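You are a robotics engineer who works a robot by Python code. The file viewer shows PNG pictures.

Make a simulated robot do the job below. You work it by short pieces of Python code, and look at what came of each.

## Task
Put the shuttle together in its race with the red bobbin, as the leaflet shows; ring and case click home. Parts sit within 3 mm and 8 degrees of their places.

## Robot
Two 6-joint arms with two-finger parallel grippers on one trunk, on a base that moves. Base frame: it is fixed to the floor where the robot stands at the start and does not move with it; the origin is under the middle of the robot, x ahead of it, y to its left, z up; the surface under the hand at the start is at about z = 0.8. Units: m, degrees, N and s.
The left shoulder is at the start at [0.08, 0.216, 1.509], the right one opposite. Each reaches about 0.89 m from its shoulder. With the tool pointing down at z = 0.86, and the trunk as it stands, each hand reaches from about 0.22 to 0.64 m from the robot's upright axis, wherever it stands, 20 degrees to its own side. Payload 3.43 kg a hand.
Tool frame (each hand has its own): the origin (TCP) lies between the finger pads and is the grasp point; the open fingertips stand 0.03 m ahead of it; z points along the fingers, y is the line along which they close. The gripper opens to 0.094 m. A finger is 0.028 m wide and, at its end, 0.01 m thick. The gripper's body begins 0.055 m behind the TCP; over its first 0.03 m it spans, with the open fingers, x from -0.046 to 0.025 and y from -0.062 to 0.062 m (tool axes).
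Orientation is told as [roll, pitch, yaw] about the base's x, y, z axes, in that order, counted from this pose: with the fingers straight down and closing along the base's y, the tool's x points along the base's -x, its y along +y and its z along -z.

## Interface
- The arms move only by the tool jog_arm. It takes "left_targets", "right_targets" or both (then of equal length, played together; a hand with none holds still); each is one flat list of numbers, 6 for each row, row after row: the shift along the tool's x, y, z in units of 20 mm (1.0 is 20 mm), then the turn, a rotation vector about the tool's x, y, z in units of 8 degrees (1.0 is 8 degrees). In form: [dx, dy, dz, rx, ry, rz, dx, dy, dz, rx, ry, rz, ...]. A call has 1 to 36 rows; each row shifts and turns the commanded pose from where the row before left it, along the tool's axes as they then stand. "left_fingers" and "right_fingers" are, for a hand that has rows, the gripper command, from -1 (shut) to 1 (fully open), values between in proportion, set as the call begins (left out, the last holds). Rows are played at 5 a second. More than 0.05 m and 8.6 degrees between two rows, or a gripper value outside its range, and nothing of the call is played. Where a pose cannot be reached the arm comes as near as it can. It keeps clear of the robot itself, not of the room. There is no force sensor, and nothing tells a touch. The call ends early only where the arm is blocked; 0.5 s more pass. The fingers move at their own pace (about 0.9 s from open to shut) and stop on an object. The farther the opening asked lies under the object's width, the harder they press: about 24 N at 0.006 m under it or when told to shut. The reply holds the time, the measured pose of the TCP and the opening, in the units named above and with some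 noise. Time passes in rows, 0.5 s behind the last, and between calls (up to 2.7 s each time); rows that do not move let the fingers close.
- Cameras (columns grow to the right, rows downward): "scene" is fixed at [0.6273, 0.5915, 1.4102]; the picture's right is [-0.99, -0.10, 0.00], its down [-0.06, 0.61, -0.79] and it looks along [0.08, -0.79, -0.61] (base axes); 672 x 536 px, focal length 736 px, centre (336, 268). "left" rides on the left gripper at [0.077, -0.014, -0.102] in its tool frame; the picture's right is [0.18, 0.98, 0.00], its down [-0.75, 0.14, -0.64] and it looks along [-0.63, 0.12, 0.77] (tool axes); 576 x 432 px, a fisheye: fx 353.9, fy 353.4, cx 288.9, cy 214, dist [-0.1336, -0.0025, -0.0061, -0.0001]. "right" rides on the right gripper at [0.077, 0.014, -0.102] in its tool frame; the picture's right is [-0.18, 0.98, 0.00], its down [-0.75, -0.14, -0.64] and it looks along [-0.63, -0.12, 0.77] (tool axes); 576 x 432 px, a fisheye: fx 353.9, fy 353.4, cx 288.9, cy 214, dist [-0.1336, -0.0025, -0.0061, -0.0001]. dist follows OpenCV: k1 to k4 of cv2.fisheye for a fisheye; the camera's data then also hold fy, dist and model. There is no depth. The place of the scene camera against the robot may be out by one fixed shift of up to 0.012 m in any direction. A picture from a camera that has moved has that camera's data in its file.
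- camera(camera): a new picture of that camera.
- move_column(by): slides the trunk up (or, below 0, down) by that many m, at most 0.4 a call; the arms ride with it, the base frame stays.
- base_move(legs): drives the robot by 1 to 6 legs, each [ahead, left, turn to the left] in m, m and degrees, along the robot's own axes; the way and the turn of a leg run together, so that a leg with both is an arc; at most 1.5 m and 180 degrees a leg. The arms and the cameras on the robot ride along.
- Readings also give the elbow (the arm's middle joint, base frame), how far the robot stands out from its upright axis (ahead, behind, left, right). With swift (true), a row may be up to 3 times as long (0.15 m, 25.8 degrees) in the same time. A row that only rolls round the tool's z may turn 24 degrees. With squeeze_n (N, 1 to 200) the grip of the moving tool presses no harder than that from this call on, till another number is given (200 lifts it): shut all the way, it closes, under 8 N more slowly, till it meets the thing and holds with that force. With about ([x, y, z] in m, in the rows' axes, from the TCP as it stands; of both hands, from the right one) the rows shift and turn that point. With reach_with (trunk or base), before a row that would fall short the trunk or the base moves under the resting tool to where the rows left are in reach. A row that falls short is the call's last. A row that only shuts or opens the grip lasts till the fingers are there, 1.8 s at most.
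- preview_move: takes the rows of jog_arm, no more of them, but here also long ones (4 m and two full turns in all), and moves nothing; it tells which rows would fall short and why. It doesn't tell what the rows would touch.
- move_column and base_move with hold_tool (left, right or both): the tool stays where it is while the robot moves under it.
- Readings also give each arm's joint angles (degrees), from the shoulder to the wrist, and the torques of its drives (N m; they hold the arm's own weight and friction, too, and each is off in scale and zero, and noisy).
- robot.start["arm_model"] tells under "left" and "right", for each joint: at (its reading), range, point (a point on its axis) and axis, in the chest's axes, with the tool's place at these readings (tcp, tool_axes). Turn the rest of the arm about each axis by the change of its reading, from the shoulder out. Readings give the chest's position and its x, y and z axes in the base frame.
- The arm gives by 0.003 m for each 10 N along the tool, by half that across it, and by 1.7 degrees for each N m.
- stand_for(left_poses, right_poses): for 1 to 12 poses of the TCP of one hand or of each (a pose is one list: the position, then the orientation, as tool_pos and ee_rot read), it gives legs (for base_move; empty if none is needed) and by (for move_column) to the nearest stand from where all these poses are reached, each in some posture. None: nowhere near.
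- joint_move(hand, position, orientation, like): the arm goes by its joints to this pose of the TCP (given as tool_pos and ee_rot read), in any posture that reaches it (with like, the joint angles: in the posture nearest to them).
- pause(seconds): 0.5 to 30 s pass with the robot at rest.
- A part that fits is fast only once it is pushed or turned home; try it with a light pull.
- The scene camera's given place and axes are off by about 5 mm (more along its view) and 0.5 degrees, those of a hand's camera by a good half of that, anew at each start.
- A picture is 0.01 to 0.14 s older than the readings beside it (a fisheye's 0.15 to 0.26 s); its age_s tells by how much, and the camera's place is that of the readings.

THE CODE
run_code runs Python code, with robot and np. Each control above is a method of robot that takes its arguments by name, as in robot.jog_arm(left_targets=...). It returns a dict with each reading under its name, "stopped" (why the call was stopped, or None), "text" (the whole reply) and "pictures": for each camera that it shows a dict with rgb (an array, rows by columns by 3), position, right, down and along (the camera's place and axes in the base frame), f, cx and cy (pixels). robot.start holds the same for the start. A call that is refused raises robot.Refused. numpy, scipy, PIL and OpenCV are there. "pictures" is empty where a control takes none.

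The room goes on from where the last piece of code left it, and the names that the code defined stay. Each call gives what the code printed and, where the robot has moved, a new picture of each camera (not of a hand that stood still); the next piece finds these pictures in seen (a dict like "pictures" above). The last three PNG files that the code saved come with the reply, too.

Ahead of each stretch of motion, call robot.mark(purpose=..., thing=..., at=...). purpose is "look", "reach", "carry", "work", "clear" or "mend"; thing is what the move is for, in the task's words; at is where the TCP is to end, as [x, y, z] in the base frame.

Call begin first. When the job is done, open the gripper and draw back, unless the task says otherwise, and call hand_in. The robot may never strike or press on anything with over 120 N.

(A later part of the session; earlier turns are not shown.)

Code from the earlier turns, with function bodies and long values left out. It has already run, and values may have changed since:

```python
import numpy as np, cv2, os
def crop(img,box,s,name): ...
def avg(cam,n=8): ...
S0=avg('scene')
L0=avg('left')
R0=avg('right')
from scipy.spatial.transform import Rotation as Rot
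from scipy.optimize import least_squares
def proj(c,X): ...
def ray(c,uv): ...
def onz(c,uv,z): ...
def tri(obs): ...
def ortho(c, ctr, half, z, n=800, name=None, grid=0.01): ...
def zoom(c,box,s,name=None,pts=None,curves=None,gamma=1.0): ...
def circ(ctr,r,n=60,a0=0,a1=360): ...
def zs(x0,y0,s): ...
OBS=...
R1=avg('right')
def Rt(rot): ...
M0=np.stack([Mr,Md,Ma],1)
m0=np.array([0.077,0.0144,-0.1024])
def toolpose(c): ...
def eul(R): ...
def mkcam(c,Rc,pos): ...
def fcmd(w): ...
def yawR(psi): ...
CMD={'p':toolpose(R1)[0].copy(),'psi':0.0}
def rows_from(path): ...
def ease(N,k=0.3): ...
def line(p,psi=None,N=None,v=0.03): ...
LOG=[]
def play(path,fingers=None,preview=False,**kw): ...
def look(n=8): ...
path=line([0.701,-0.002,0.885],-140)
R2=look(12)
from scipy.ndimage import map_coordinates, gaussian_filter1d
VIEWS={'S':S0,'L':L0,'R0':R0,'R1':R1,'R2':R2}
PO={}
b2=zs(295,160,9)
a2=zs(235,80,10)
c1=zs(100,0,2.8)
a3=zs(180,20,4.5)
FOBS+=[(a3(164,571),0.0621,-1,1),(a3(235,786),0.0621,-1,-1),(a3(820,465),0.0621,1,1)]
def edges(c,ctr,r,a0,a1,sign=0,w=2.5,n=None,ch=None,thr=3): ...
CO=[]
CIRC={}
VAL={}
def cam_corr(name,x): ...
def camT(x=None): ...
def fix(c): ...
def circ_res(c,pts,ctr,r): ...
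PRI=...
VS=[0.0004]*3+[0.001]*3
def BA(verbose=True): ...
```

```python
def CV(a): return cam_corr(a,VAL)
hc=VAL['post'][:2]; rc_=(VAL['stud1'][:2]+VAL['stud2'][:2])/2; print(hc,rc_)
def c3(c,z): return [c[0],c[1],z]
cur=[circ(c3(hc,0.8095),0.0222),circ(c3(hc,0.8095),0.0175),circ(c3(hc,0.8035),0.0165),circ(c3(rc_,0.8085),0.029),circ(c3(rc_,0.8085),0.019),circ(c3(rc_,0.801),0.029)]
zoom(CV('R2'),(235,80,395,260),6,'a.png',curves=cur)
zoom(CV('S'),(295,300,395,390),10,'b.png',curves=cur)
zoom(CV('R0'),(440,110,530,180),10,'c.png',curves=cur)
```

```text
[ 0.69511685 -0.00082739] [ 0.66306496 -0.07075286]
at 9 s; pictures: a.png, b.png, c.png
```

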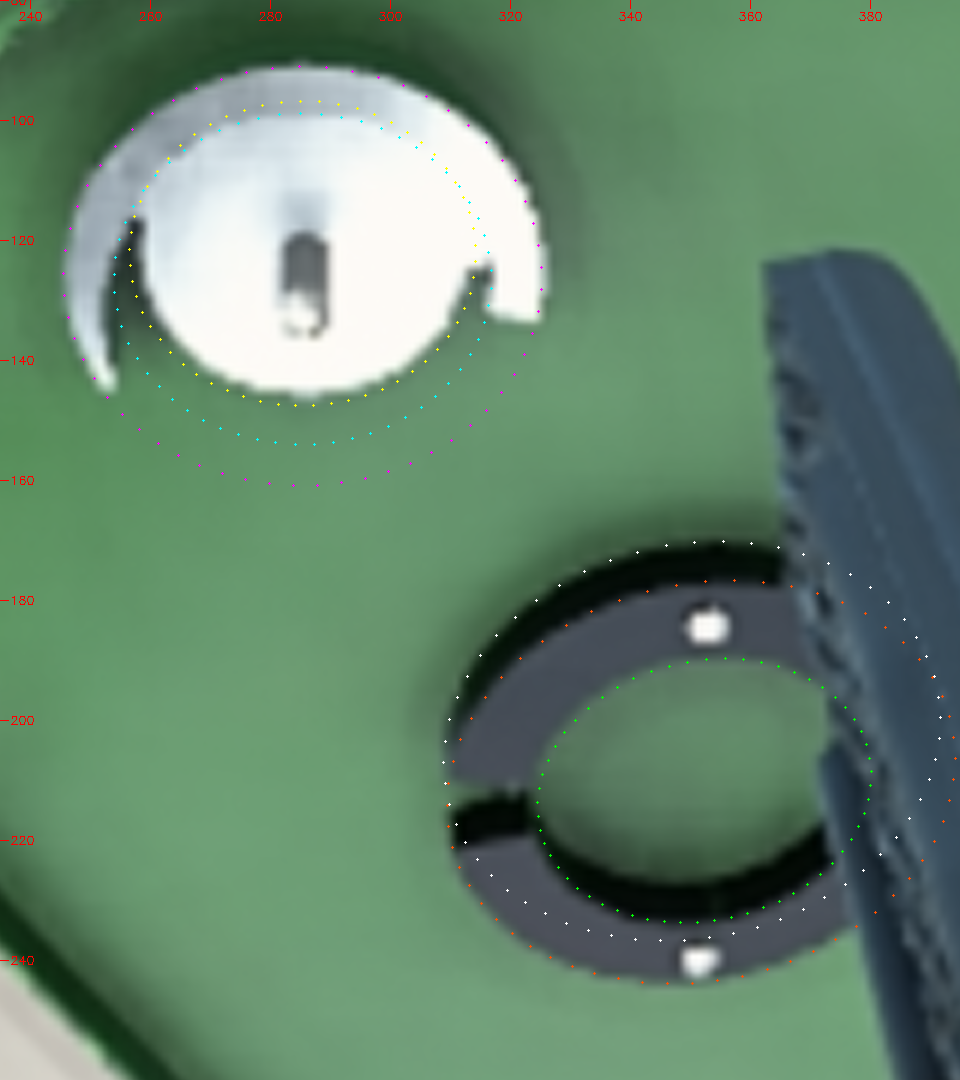

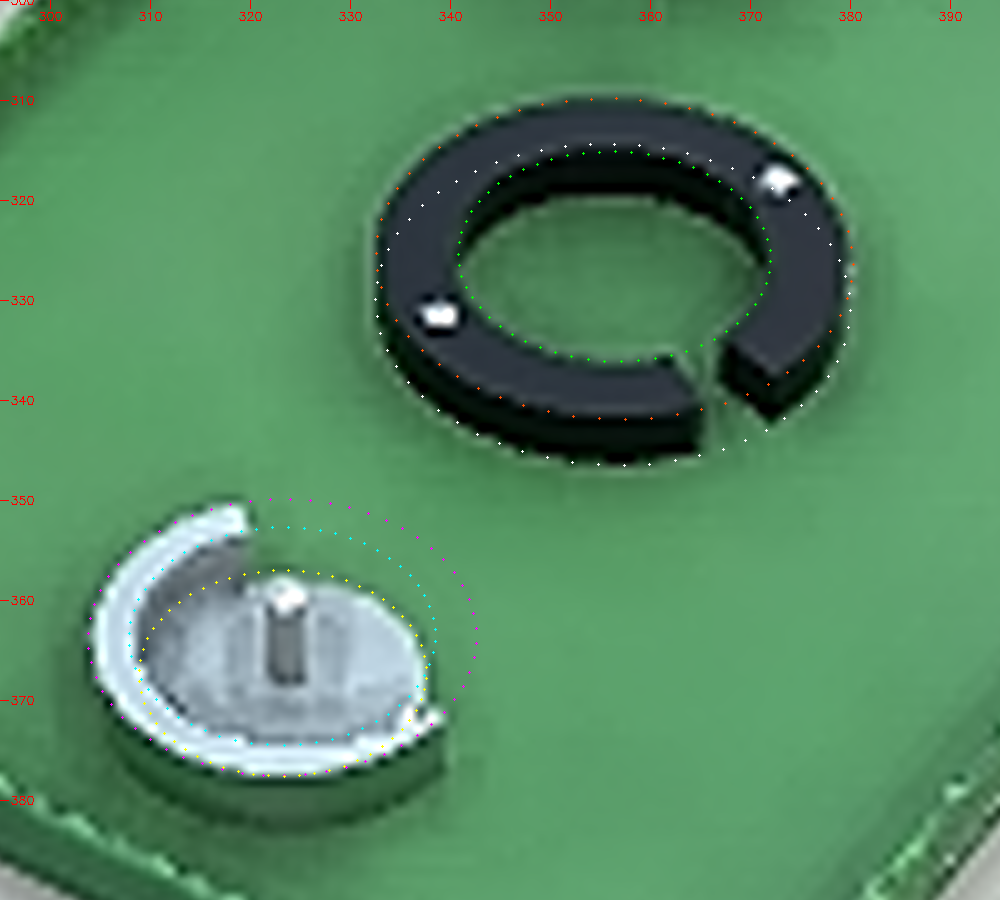

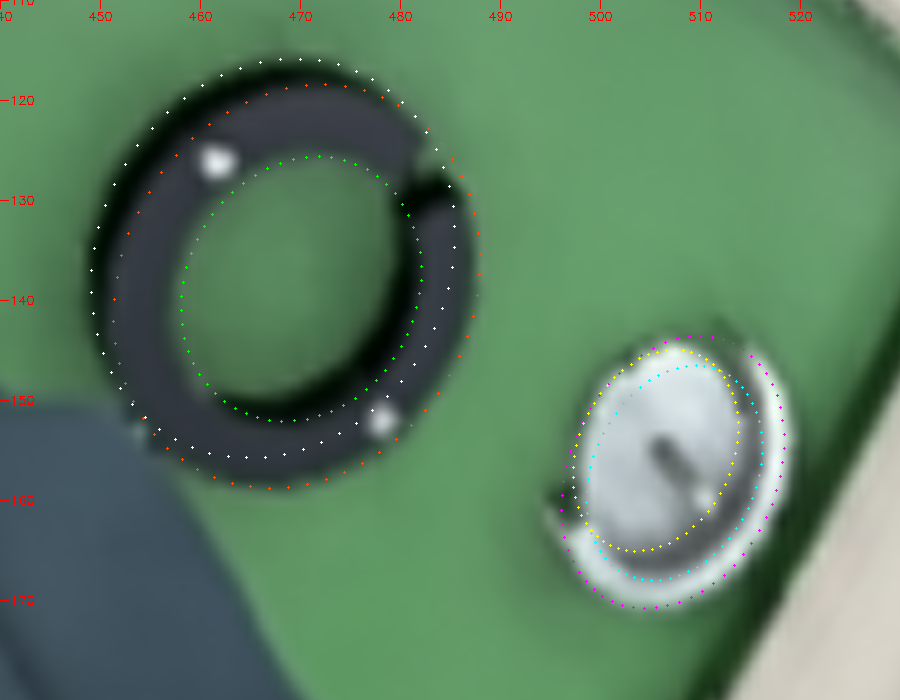

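```python
def setv(k,v): VAL[k]=np.atleast_1d(np.array(v,float))
setv('ringc',rc_); setv('ringz',0.8085); setv('ringRo',0.029); setv('ringRi',0.019); setv('trayz',0.801)
setv('hookz',0.8095); setv('hookRo',0.022); setv('discz',0.8033); setv('discR',0.0158)
CIRC.update({'ringo':('ringc','ringz','ringRo'),'ringi':('ringc','ringz','ringRi'),'ringb':('ringc','trayz','ringRo'),'ringbi':('ringc','trayz','ringRi'),
 'hooko':('post','hookz','hookRo'),'hookb':('post','trayz','hookRo'),'disc':('post','discz','discR')})
def cget(nm):
    kc,kz,kr=CIRC[nm]; return [VAL[kc][0],VAL[kc][1],VAL[kz][-1]],VAL[kr][0]
def addc(nm,a,a0,a1,sign=0,**kw):
    ctr,r=cget(nm); p=edges(CV(a),ctr,r,a0,a1,sign,**kw)
    if len(p)>=3: CO.append((nm,a,p))
    return p
CO.clear()
addc('ringo','R2',140,255,1); addc('ringi','R2',0,115,-1); addc('ringb','R2',25,105,1); addc('ringbi','R2',160,265,-1); addc('ringi','R2',160,265,1); addc('ringo','R2',25,100,-1)
addc('ringo','S',170,360,1,w=2); addc('ringi','S',20,105,-1,w=2); addc('ringb','S',20,110,1,w=2); addc('ringbi','S',220,320,-1,w=2)
addc('ringo','R0',-20,110,1,w=1.5); addc('ringb','R0',190,290,1,w=1.5); addc('ringi','R0',170,300,-1,w=1.5); addc('ringbi','R0',10,100,-1,w=1.5)
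addc('ringo','R1',-25,25,1)
addc('hooko','R2',-60,140,-1); addc('disc','R2',150,285,-1); addc('hooko','S',-55,130,-1,w=1.5); addc('disc','S',175,265,-1,w=1.5); addc('hookb','S',40,140,1,w=1.5); addc('hooko','R1',-60,85,-1); addc('hooko','R0',-50,120,-1,w=1.5)
sd=BA()
setv('racec',[0.5365,-0.3568]); setv('racez',0.865); setv('raceRo',0.029); setv('raceRi',0.0228)
CIRC.update({'raceo':('racec','racez','raceRo'),'racei':('racec','racez','raceRi')})
cur=[circ(*cget('raceo')),circ(*cget('racei'))]
zoom(CV('R0'),(160,42,240,122),10,'a.png',curves=cur)
zoom(CV('S'),(430,152,490,202),14,'b.png',curves=cur)
im=ortho(CV('R2'),VAL['post'],0.028,VAL['hookz'][0],840,'c.png',0.005)
for uv in [a2(901,535),a2(812,519),a2(185,655)]:
    X=onz(CV('R2'),uv,VAL['hookz'][0]); d=X[:2]-VAL['post'][:2]; print(np.hypot(*d).round(4),np.degrees(np.arctan2(d[1],d[0])).round(1))
```

```text
fing 0.094 1 -1 [-0.5 -1.2]
  fing 0.0621 -1 -1 [0.1 1.1]
  circ ringo R2 23 0.09 0.35
  circ ringo R1 10 0.1 0.4
  circ hooko R0 34 0.1 0.37
cost 71.0 636
camS [-6.03  3.51  0.44 -2.51  7.95  4.29] +- [3.74 2.59 4.23 4.12 4.99 2.63]
camL [-0.53  2.44 -1.83  4.37  2.14  3.32] +- [1.83 2.15 1.85 4.28 3.9  3.17]
camR [ 1.95 -2.44 -0.75 -2.11  5.64 -7.86] +- [0.63 0.38 0.85 2.07 3.03 1.87]
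fing [13.63 29.98  0.65  0.14] +- [0.16 0.49 0.24 0.29]
stud1 [643.74 -85.86 809.14] +- [0.55 0.58 1.18]
stud2 [682.64 -57.1  809.14] +- [0.5  0.54 1.22]
post [694.94  -1.2  815.87] +- [0.43 0.41 1.21]
blue [842.7   81.37 809.72] +- [0.77 0.72 1.51]
red [798.17 104.35 810.3 ] +- [0.67 0.72 1.42]
yel [753.77 127.42 810.65] +- [0.63 0.75 1.36]
sc1 [ 475.32 -391.48  807.24] +- [1.01 1.26 2.18]
sc2 [ 528.74 -287.02  807.82] +- [0.84 0.74 1.61]
sc3 [ 596.41 -321.97  807.77] +- [0.93 0.83 1.71]
pin [ 559.48 -368.44  870.32] +- [0.9  0.97 1.74]
ringc [663.12 -71.54] +- [0.43 0.4 ]
ringz [808.] +- [1.09]
ringRo [29.03] +- [0.1]
ringRi [19.37] +- [0.09]
trayz [800.45] +- [1.12]
hookz [809.31] +- [1.18]
hookRo [22.25] +- [0.14]
discz [802.3] +- [1.27]
discR [15.82] +- [0.25]
0.0227 -69.1
0.0175 -68.9
0.0217 152.8
at 9 s; pictures: a.png, b.png, c.png
```

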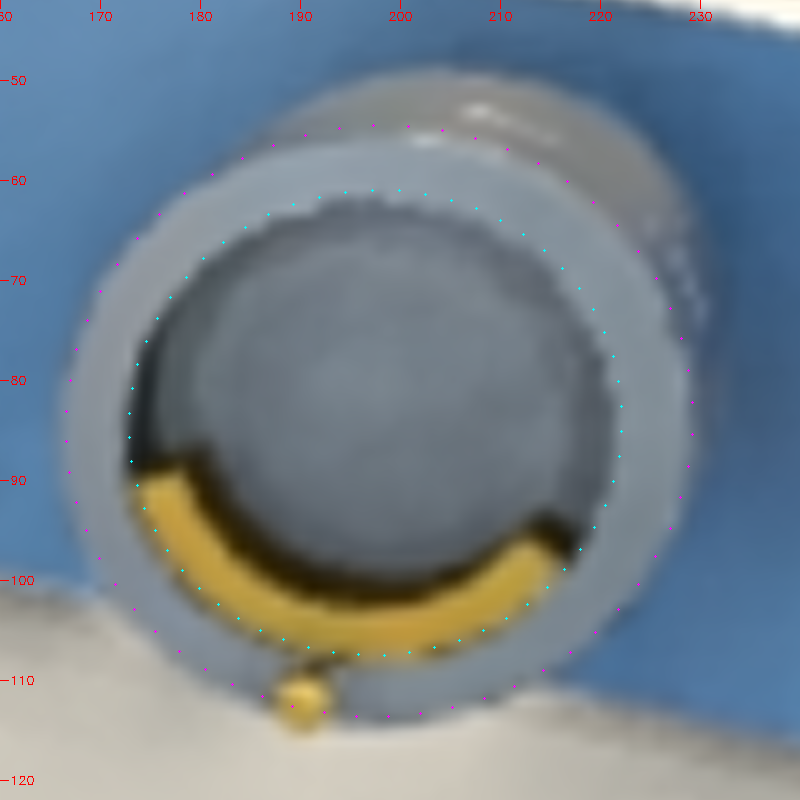

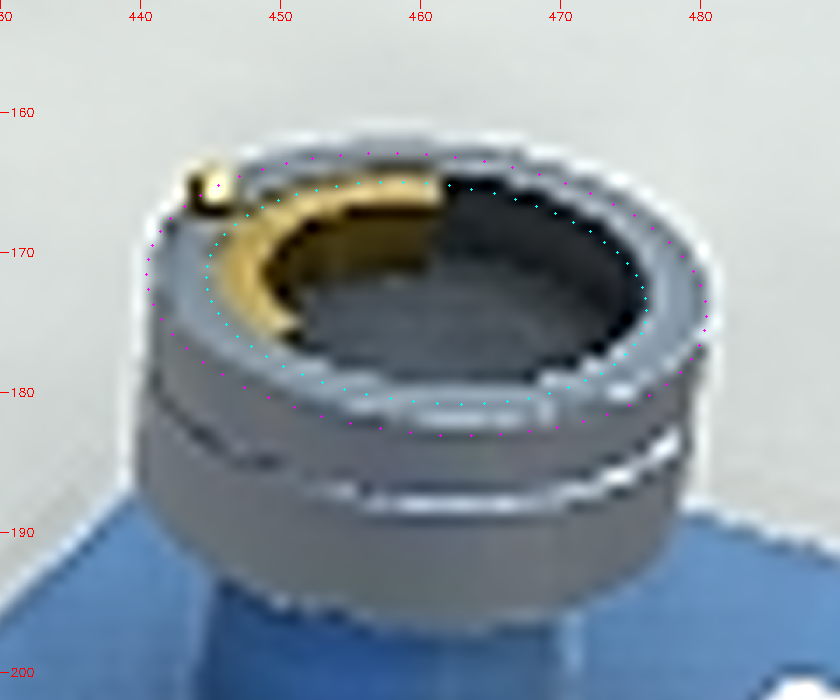

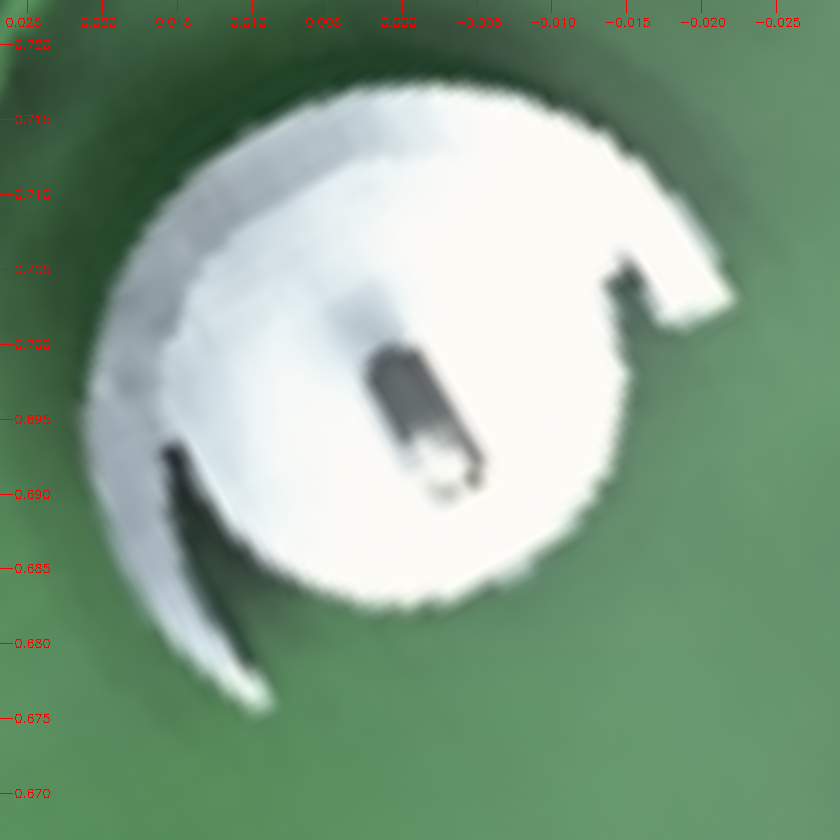

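```python
for c in (LOG[-1]['pictures'].get('right'),seen.get('right'),R2,robot.camera(camera='right')['pictures']['right']):
    if c is not None: p,R=toolpose(c); print(p.round(4),eul(R).round(2),c['age_s'])
print(VAL['vR2'],VAL['vR1'],VAL['vR0'])
r=play(line([0.6952,-0.0015,0.8368],-143,v=0.014))
R3=look(12)
VIEWS['R3']=R3
zoom(CV('R3'),(190,95,400,240),5,'a.png',curves=[circ(*cget('hooko')),circ(*cget('disc'))])
```

```text
[ 0.7007 -0.0013  0.8839] [   0.17   -0.26 -139.74] 0.221
[ 0.7007 -0.0013  0.8839] [   0.17   -0.26 -139.74] 0.221
[ 0.7007 -0.0013  0.8839] [   0.17   -0.26 -139.74] 0.221
[ 3.59010321e-04 -4.94477172e-04  4.03690880e-04 -2.10033730e-04
 -9.60757360e-05  8.50976315e-03] [-0.00010176  0.00042932 -0.0001401   0.00031927  0.00011755 -0.00068802] [-2.10011470e-04 -6.46050496e-06 -1.98153262e-04 -3.86014603e-05
  1.65735681e-04 -1.60568487e-03]
t 10.5 stopped None cmd [ 0.6952 -0.0015  0.8368] -143.0 read [0.6954, -0.0035, 0.8371] [0.0, 0.1, -143.1] open 0.0613
  j [-0.1, 7.4, 0.0, 83.6, 0.0, -90.8, 143.2] tq [0.96, 11.16, -1.09, 5.51, 0.01, -0.13, -0.06] trunk [-0.76, 0.08]
campose->tool [ 0.6972 -0.0027  0.8365] [ 6.0000e-02  1.7000e-01 -1.4304e+02]
at 11 s; pictures: scene, right, a.png
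```

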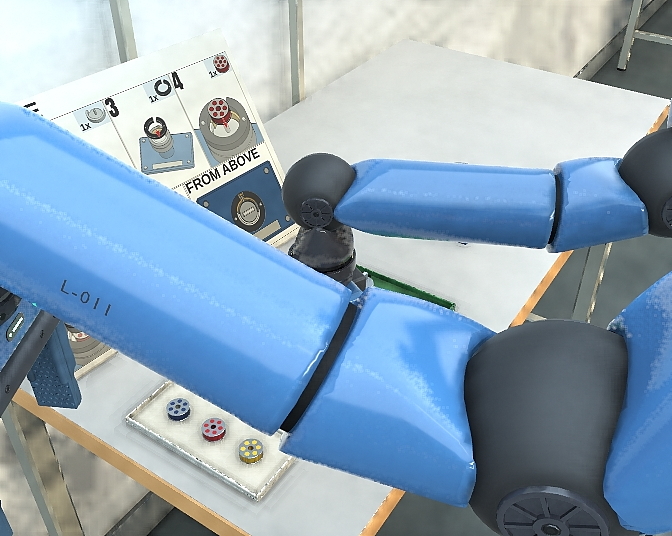

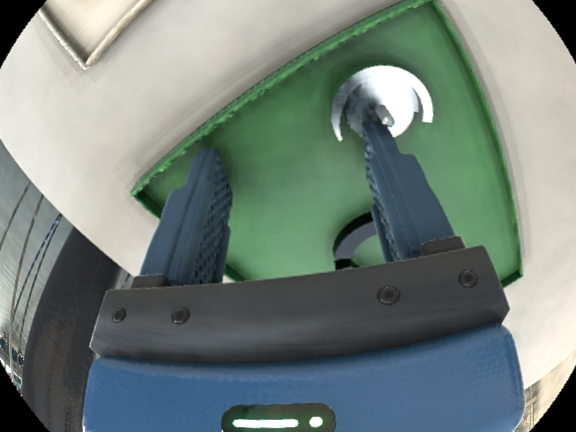

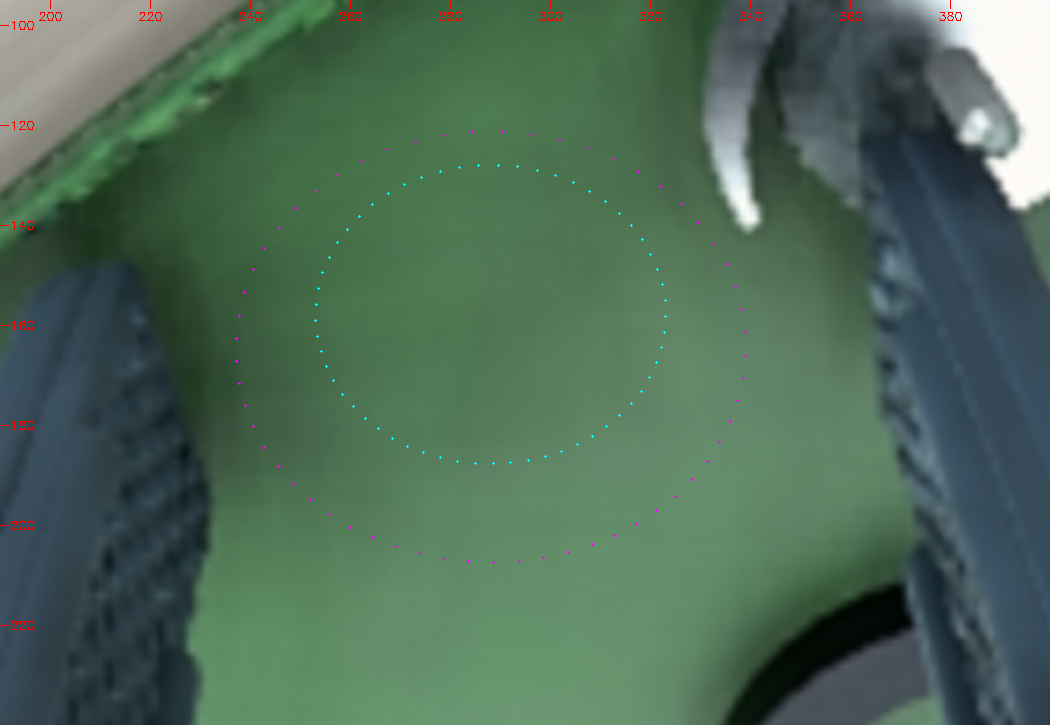

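```python
print(LOG[-1]['text'])
R3a=R3
r=robot.pause(seconds=0.7); print(r['text'])
R3=look(12); VIEWS['R3']=R3
tc=[onz(CV('R2'),uv,0.809) for uv in [(151,146),(398,3)]]
zoom(CV('R3'),(100,0,540,300),2.6,'a.png',curves=[circ(*cget('hooko')),circ(*cget('ringo')),circ(tc[0],0.001),circ(tc[1],0.001)])
zoom(CV('R3'),(320,50,450,180),8,'b.png',gamma=0.8)
```

```text
clock: 10.5
left_tool_pos: [0.8427, 0.3233, 1.0603]
left_ee_rot: [0.0, 0.1, 0.1]
left_opening: 0.094
left_joint angles: [-10.8, 38.4, 0.0, 76.3, 0.0, -114.7, 10.8]
left_joint torques: [-0.61, 21.23, 0.65, 6.95, -0.01, -0.1, -0.11]
left_elbow: [0.5408, 0.381, 1.1684]
right_tool_pos: [0.6954, -0.0035, 0.8371]
right_ee_rot: [0.0, 0.1, -143.1]
right_opening: 0.0613
right_joint angles: [-0.1, 7.4, 0.0, 83.6, 0.0, -90.8, 143.2]
right_joint torques: [0.96, 11.16, -1.09, 5.51, 0.01, -0.13, -0.06]
right_elbow: [0.3763, -0.002, 1.0758]
right joints allow a turn about the tool's z of: [30.0, -310.0]
trunk travel left (down, up): [-0.76, 0.08]
robot x, y, heading: [0.2097, 0.2132, -0.1]
stands out: [0.676, 0.364, 0.335, 0.335]
chest position: [0.2147, 0.2107, 1.4286]
chest axes: [[1.0, 0.0, -0.0015], [0.0, 1.0, 0.0006], [0.0015, -0.0006, 1.0]]
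clock: 11.2
left_tool_pos: [0.8412, 0.3237, 1.0611]
left_ee_rot: [0.0, 0.0, 0.1]
left_opening: 0.094
left_joint angles: [-10.8, 38.4, 0.0, 76.2, 0.0, -114.7, 10.8]
left_joint torques: [-0.55, 20.92, 0.76, 7.11, 0.03, -0.08, -0.1]
left_elbow: [0.5408, 0.381, 1.1684]
right_tool_pos: [0.696, -0.0023, 0.8375]
right_ee_rot: [-0.1, 0.1, -143.0]
right_opening: 0.062
right_joint angles: [-0.1, 7.4, 0.0, 83.5, 0.1, -90.8, 143.1]
right_joint torques: [0.5, 11.46, -0.79, 5.27, 0.0, -0.15, -0.06]
right_elbow: [0.3753, -0.0068, 1.0744]
trunk travel left (down, up): [-0.76, 0.08]
robot x, y, heading: [0.2096, 0.2132, -0.1]
stands out: [0.675, 0.365, 0.335, 0.335]
chest position: [0.2122, 0.2118, 1.4298]
chest axes: [[1.0, 0.0001, -0.0004], [-0.0001, 1.0, 0.0001], [0.0004, -0.0001, 1.0]]
campose->tool [ 0.6942 -0.0014  0.8363] [-0.0000e+00  1.1000e-01 -1.4303e+02]
at 11 s; pictures: scene, a.png, b.png
```

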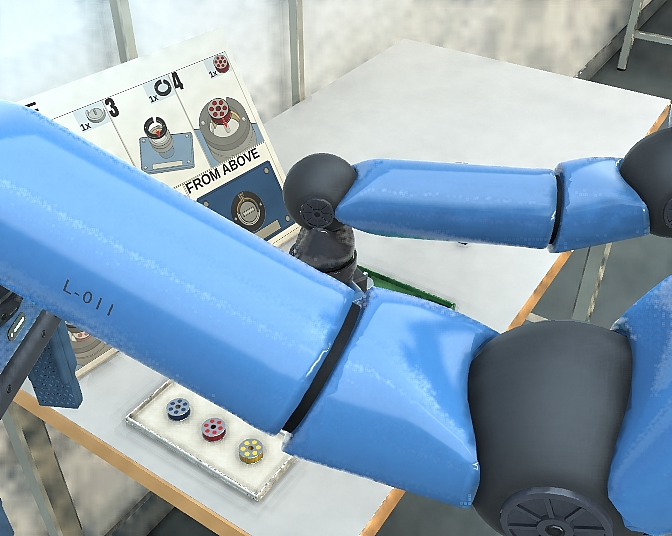

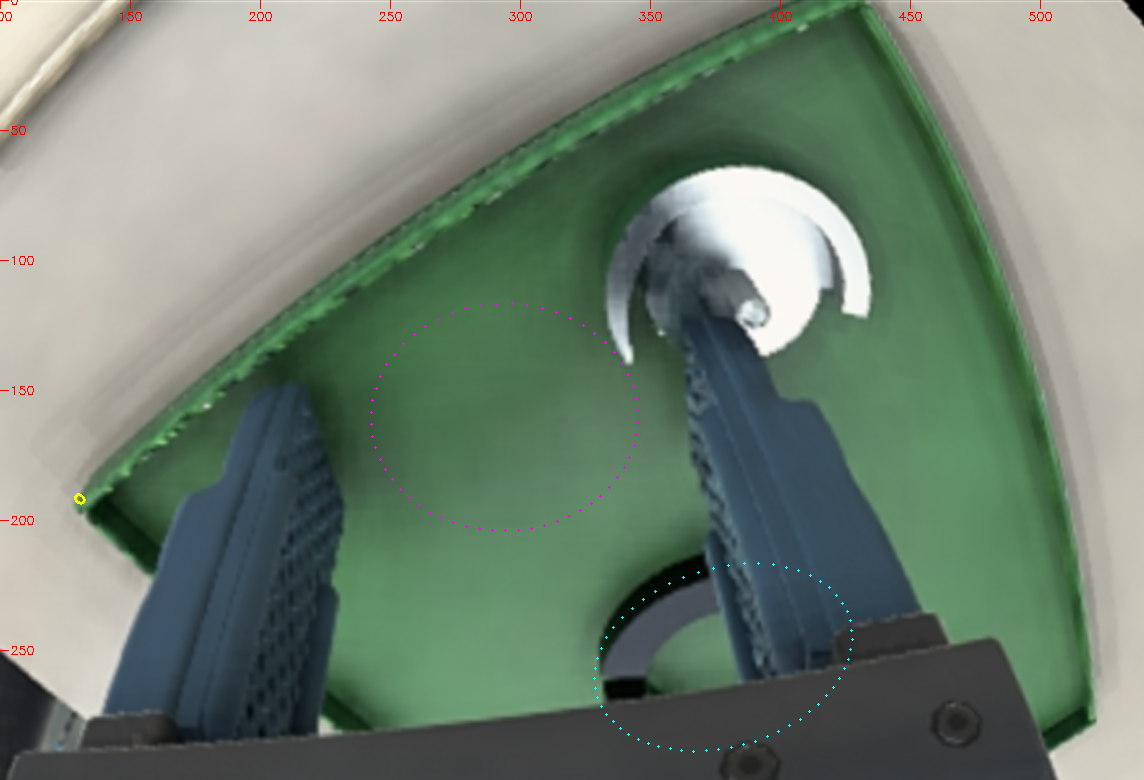

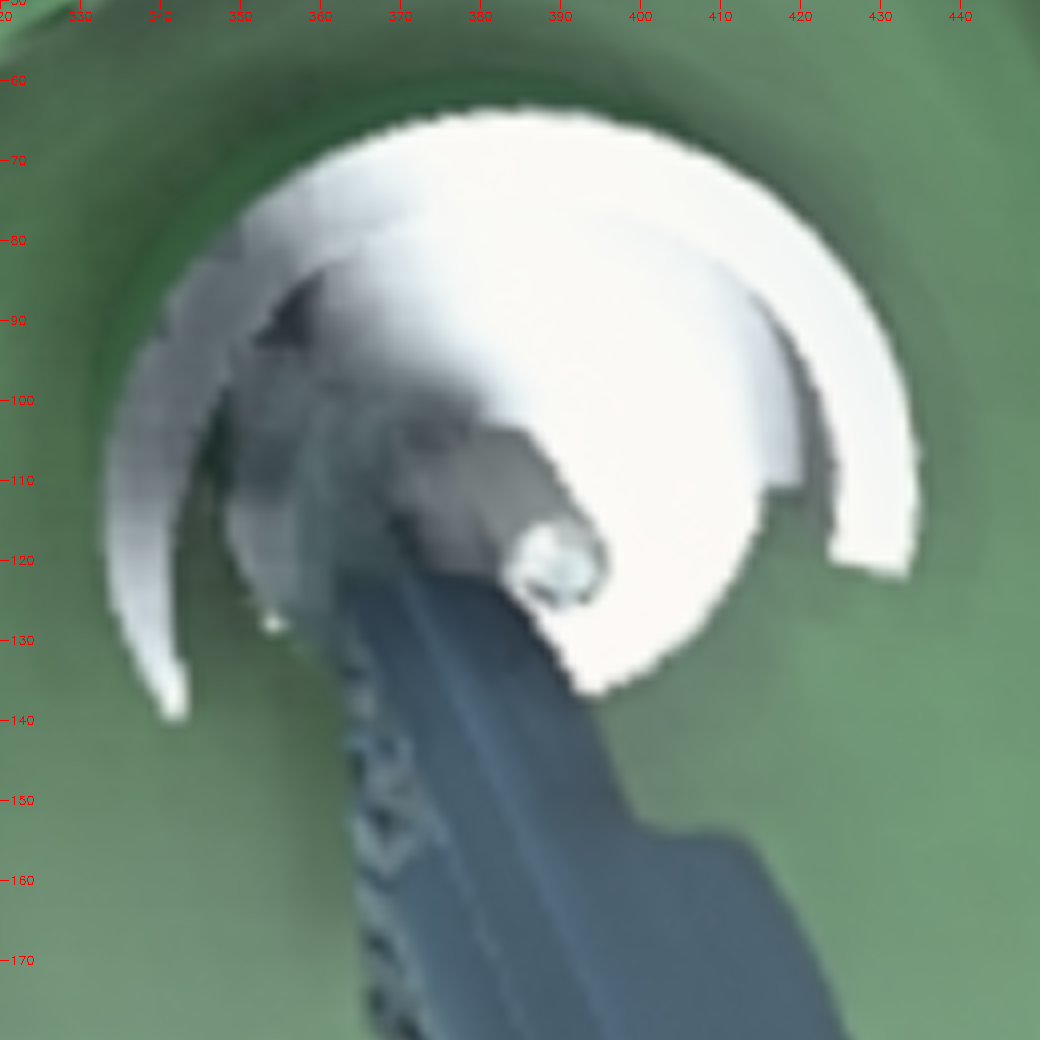

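```python
def setpose(c,p,R):
    q=mkcam(c,R@M0,p+R@m0); q['tp']=np.array(p); q['tR']=R; return q
def fuse(c,cams,reads,cmd=True):
    ps=[toolpose(a)[0] for a in cams]+[np.array(a['right_tool_pos']) for a in reads]
    Rs=[toolpose(cams[-1])[1],Rt(reads[-1]['right_ee_rot'])]
    m=np.mean(ps,0); print(' reads mean',m.round(4),'minus cmd',((m-CMD['p'])*1000).round(1))
    if cmd: ps+= [CMD['p']]*2
    R=Rot.from_matrix(Rs).mean().as_matrix(); p=np.mean(ps,0); print(' pose',p.round(4),eul(R).round(2))
    return setpose(c,p,R)
R3=fuse(R3,[R3a,R3],[LOG[-1],r]); VIEWS['R3']=R3
def look(name,n=10,cmd=True):
    c0=robot.camera(camera='right')['pictures']['right']
    r=robot.pause(seconds=0.5); c=avg('right',n)
    c=fuse(c,[c0,c],[LOG[-1],r],cmd); c['open']=r['right_opening']; print(' open',r['right_opening'],'tq',r['right_joint torques'])
    VIEWS[name]=c; PRI['v'+name]=([0]*6,[0.0005]*3+[0.001]*3); VAL['v'+name]=np.zeros(6); return c
PRI['vR0']=([0]*6,[0.0007]*3+[0.001]*3); PRI['vR1']=([0]*6,[0.001]*3+[0.002]*3); PRI['vR2']=([0]*6,[0.0012]*3+[0.004,0.004,0.02]); PRI['vR3']=([0]*6,[0.0005]*3+[0.001]*3)
VAL['vR3']=np.zeros(6)
b3=zs(320,50,8)
X=onz(CV('R3'),b3(556,563),VAL['post'][2]); print(X)
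setv('hook2',X[:2]); CIRC.update({'hooko2':('hook2','hookz','hookRo'),'disc2':('hook2','discz','discR')})
setv('postz',0.816)
addc('hooko2','R3',-60,135,-1,w=4,ch=[1,-1,1]); addc('disc2','R3',240,285,-1,w=4)
addc('ringo','R3',45,110,-1,w=4); addc('ringb','R3',45,100,1,w=4); addc('ringi','R3',60,115,-1,w=4)
del VAL['postz']
PO['post2']={'R3':b3(556,563)}; setv('post2',X); 
EXTRA=[]
PO.pop('post2'); VAL.pop('post2')
PO['tc1']={'R2':(150.2,145.5),'R3':(131.2,193.3)}; PO.pop('tc1')
sd=BA()
print(onz(CV('R3'),b3(556,563),VAL['post'][2]))
for uv in [b3(910,577),b3(830,559),b3(177,720)]:
    X=onz(CV('R3'),uv,VAL['hookz'][0]); d=X[:2]-VAL['hook2'][:2]; print(np.hypot(*d).round(4),np.degrees(np.arctan2(d[1],d[0])).round(1))
zoom(CV('R3'),(300,50,460,280),5,'a.png',curves=[circ(*cget(k)) for k in ('hooko2','disc2','ringo','ringb','ringi')])
```

```text
reads mean [ 0.6957 -0.0025  0.8368] minus cmd [ 0.5 -1.   0. ]
 pose [ 0.6955 -0.0021  0.8368] [-5.0000e-02  1.1000e-01 -1.4302e+02]
[ 0.73549113 -0.02440043  0.81586528]
code14:78: RuntimeWarning: invalid value encountered in sqrt
  VAL.update(un(s.x)); cov=np.linalg.pinv(s.jac.T@s.jac); sd=un(np.sqrt(np.diag(cov)))
  big post R1 [-0.4 -1. ]
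  fing 0.094 1 -1 [-0.2 -1.4]
  fing 0.0621 -1 -1 [0.4 1. ]
  circ ringo R2 23 0.12 0.36
cost 35.8 693
camS [-7.29 -0.09 -1.93 -4.07  5.3   4.98] +- [3.54 2.73 2.8  3.28 4.53 2.79]
camL [ 0.34  1.14 -2.41  2.19  1.72  3.85] +- [1.85 2.   1.93 3.93 3.91 3.22]
camR [ 2.01 -2.19  0.33 -0.61  1.04 -5.85] +- [0.7  0.45 0.91 2.51 3.07 1.94]
fing [13.57 29.92  0.45  0.09] +- [0.17 0.49 0.25 0.29]
stud1 [644.76 -87.69 810.49] +- [0.72 0.74 1.15]
stud2 [683.31 -58.51 810.59] +- [0.7  0.74 1.19]
post [695.13  -2.42 817.93] +- [0.69 0.66 1.18]
blue [842.28  79.36 811.46] +- [0.85 0.95 1.47]
red [798.02 102.15 811.89] +- [0.82 0.93 1.41]
yel [753.9  125.07 812.06] +- [0.83 0.93 1.37]
sc1 [ 476.91 -390.74  809.22] +- [0.98 1.46 2.18]
sc2 [ 529.99 -287.17  809.54] +- [0.87 0.91 1.59]
sc3 [ 597.31 -321.99  809.61] +- [0.98 1.02 1.66]
pin [ 560.27 -368.06  871.76] +- [0.97 1.17 1.74]
ringc [664.   -73.06] +- [0.65 0.62]
ringz [809.51] +- [1.06]
ringRo [28.88] +- [0.11]
ringRi [19.27] +- [0.09]
trayz [802.08] +- [1.08]
hookz [811.43] +- [1.14]
hookRo [22.07] +- [0.13]
discz [804.61] +- [1.2]
discR [15.65] +- [0.23]
racec [ 521.99 -349.05] +- [nan  0.]
racez [857.36] +- [0.]
raceRo [-0.99] +- [0.]
raceRi [1.62] +- [nan]
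hook2 [736.11 -23.38] +- [0.6  0.55]
[ 0.73589342 -0.02309313  0.81793055]
0.0224 -67.8
0.0173 -67.3
0.0219 153.7
at 11 s; pictures: a.png
```

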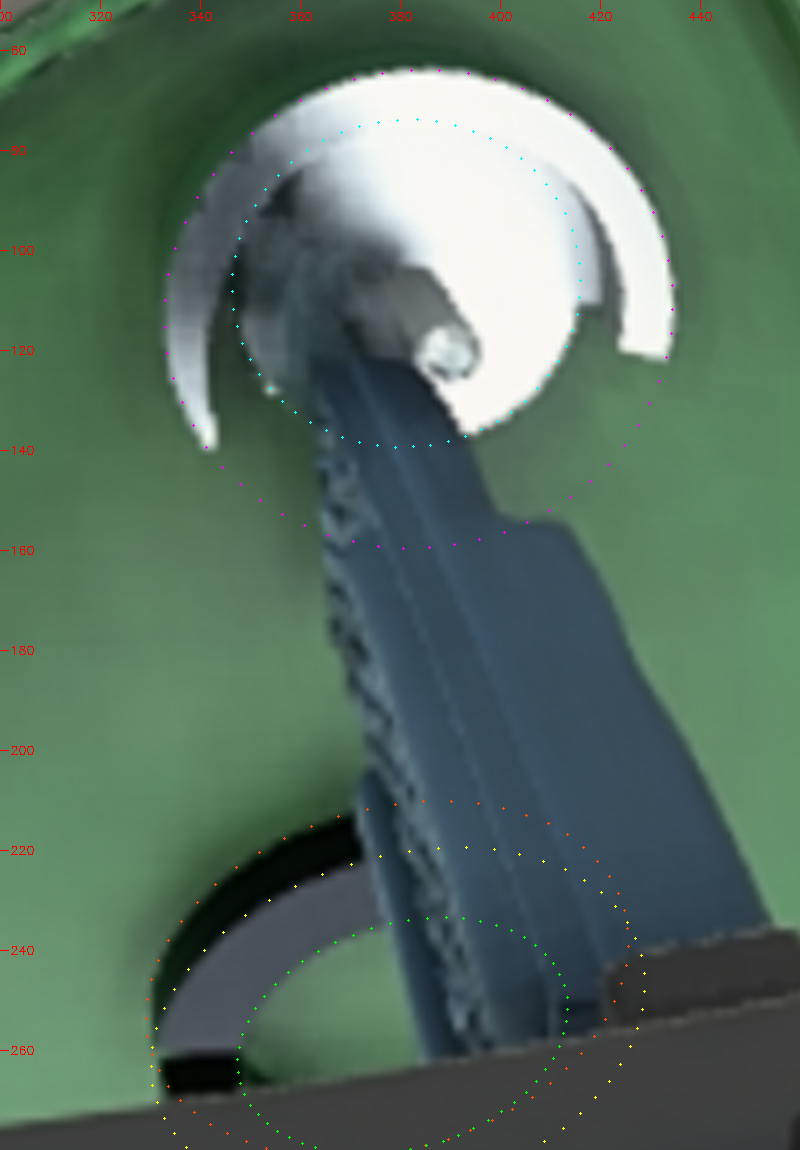

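```python
setv('racec',[0.5375,-0.3565]); setv('racez',0.8665); setv('raceRo',0.029); setv('raceRi',0.0228)
addc('raceo','R0',-10,110,1,w=2,ch=[1,1,-1]); addc('raceo','R0',-120,-40,0,w=2);addc('racei','R0',60,250,1,w=2); addc('raceo','S',200,330,1,w=1.5); addc('racei','S',170,250,1,w=1.5)
sd=BA(False)
for k in ('racec','racez','raceRo','raceRi','hook2','hookz','trayz'): print(k,VAL[k].round(4))
zoom(CV('R3'),(400,0,540,300),4,'a.png')
ortho(CV('R3'),VAL['hook2'],0.07,0.811,900,'b.png',0.01)
ortho(CV('R1'),VAL['hook2'],0.07,0.811,900,'c.png',0.01)
```

```text
racec [ 0.5375 -0.3562]
racez [0.8684]
raceRo [0.029]
raceRi [0.0224]
hook2 [ 0.7361 -0.0234]
hookz [0.8115]
trayz [0.8022]
at 11 s; pictures: a.png, b.png, c.png
```

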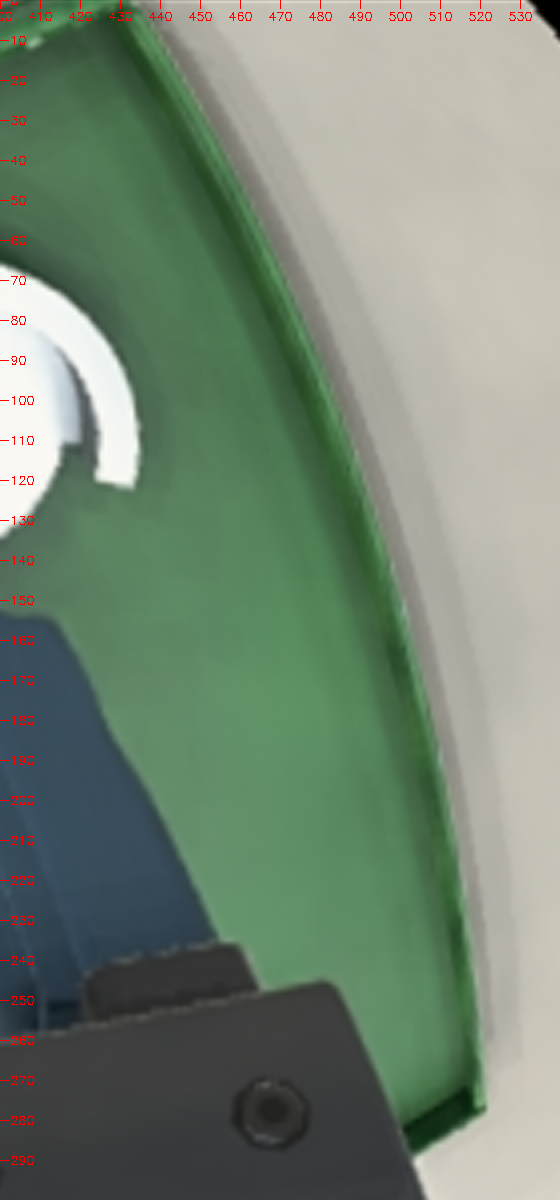

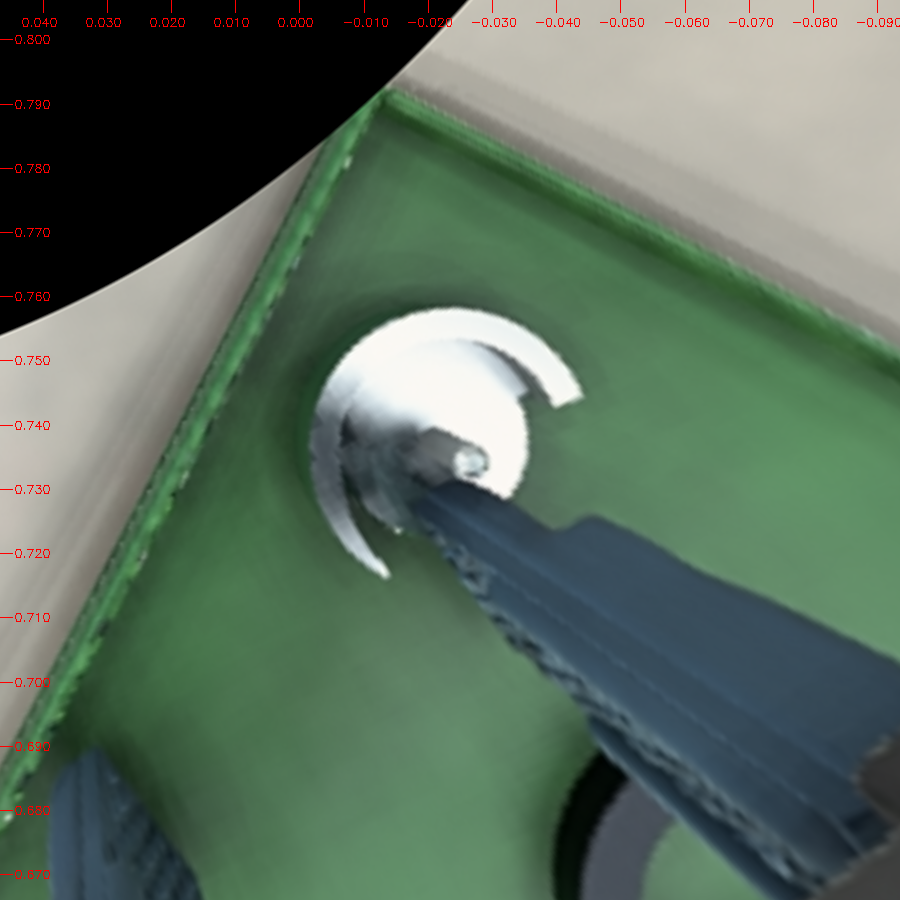

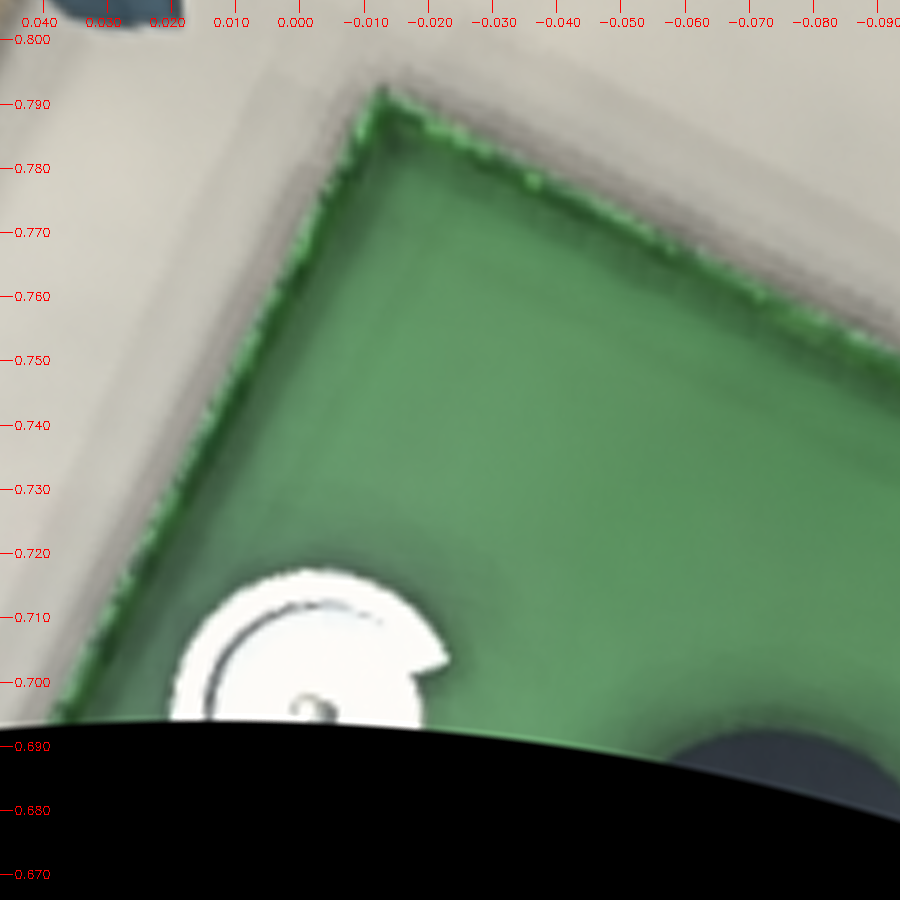

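```python
def poly(pts,psis=None,v=0.02,N=None,sm=0):
    # eased path along a polyline starting at the commanded pose
    P=np.vstack([CMD['p'],np.array(pts,float)]); L=np.r_[0,np.cumsum(np.linalg.norm(np.diff(P,axis=0),axis=1))]
    S=np.r_[CMD['psi'],psis if psis is not None else [CMD['psi']]*len(pts)]
    L=np.r_[0,np.cumsum(np.maximum(np.diff(L)/v,np.abs(np.diff(S))/8.3))]
    if N is None:
        N=1
        while np.max(np.diff(np.r_[0,ease(N,0.2)]))*L[-1]>1: N+=1
    s=ease(N,0.2)*L[-1]
    return [(np.array([np.interp(a,L,P[:,i]) for i in range(3)]),float(np.interp(a,L,S))) for a in s]
robot.mark(purpose='mend',thing='shuttle hook',at=[0.736,-0.023,0.838])
p0=CMD['p'].copy(); h=np.array([0.7358,-0.0228,0.8378])
up=line(p0+[-0.0008,0,0.018],N=3)
r=play(up)
path=poly([p0+[0.008,-0.004,0.026],[h[0]-0.006,h[1]+0.003,0.863],[h[0],h[1],0.855],h],[-143,-142,-142,-142],v=0.011)
r=play(path,fingers=fcmd(0.054))
R4=look('R4')
zoom(CV('R4'),(190,95,400,240),5,'a.png',curves=[circ(*cget('hooko2')),circ(*cget('disc2'))])
```

```text
t 12.3 stopped None cmd [ 0.6944 -0.0015  0.8548] -143.0 read [0.6954, -0.0034, 0.8537] [-0.1, 0.1, -143.0] open 0.062
  j [0.0, 7.1, 0.0, 87.0, 0.2, -94.0, 143.1] tq [0.52, 12.05, -0.93, 5.55, -0.04, -0.28, -0.04] trunk [-0.76, 0.08]
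t 14.3 stopped None cmd [ 0.7358 -0.0228  0.8378] -142.0 read [0.7366, -0.0234, 0.8374] [-0.2, 0.2, -142.1] open 0.0541
  j [2.6, 14.5, 0.0, 74.1, 0.2, -88.6, 139.4] tq [-0.08, 14.47, -1.0, 5.77, -0.03, -0.14, -0.03] trunk [-0.76, 0.08]
 reads mean [ 0.7363 -0.0223  0.837 ] minus cmd [ 0.5  0.5 -0.8]
 pose [ 0.7362 -0.0225  0.8373] [  -0.22    0.16 -142.09]
 open 0.0541 tq [0.59, 13.73, -1.04, 5.97, -0.06, -0.19, -0.08]
at 15 s; pictures: scene, right, a.png
```

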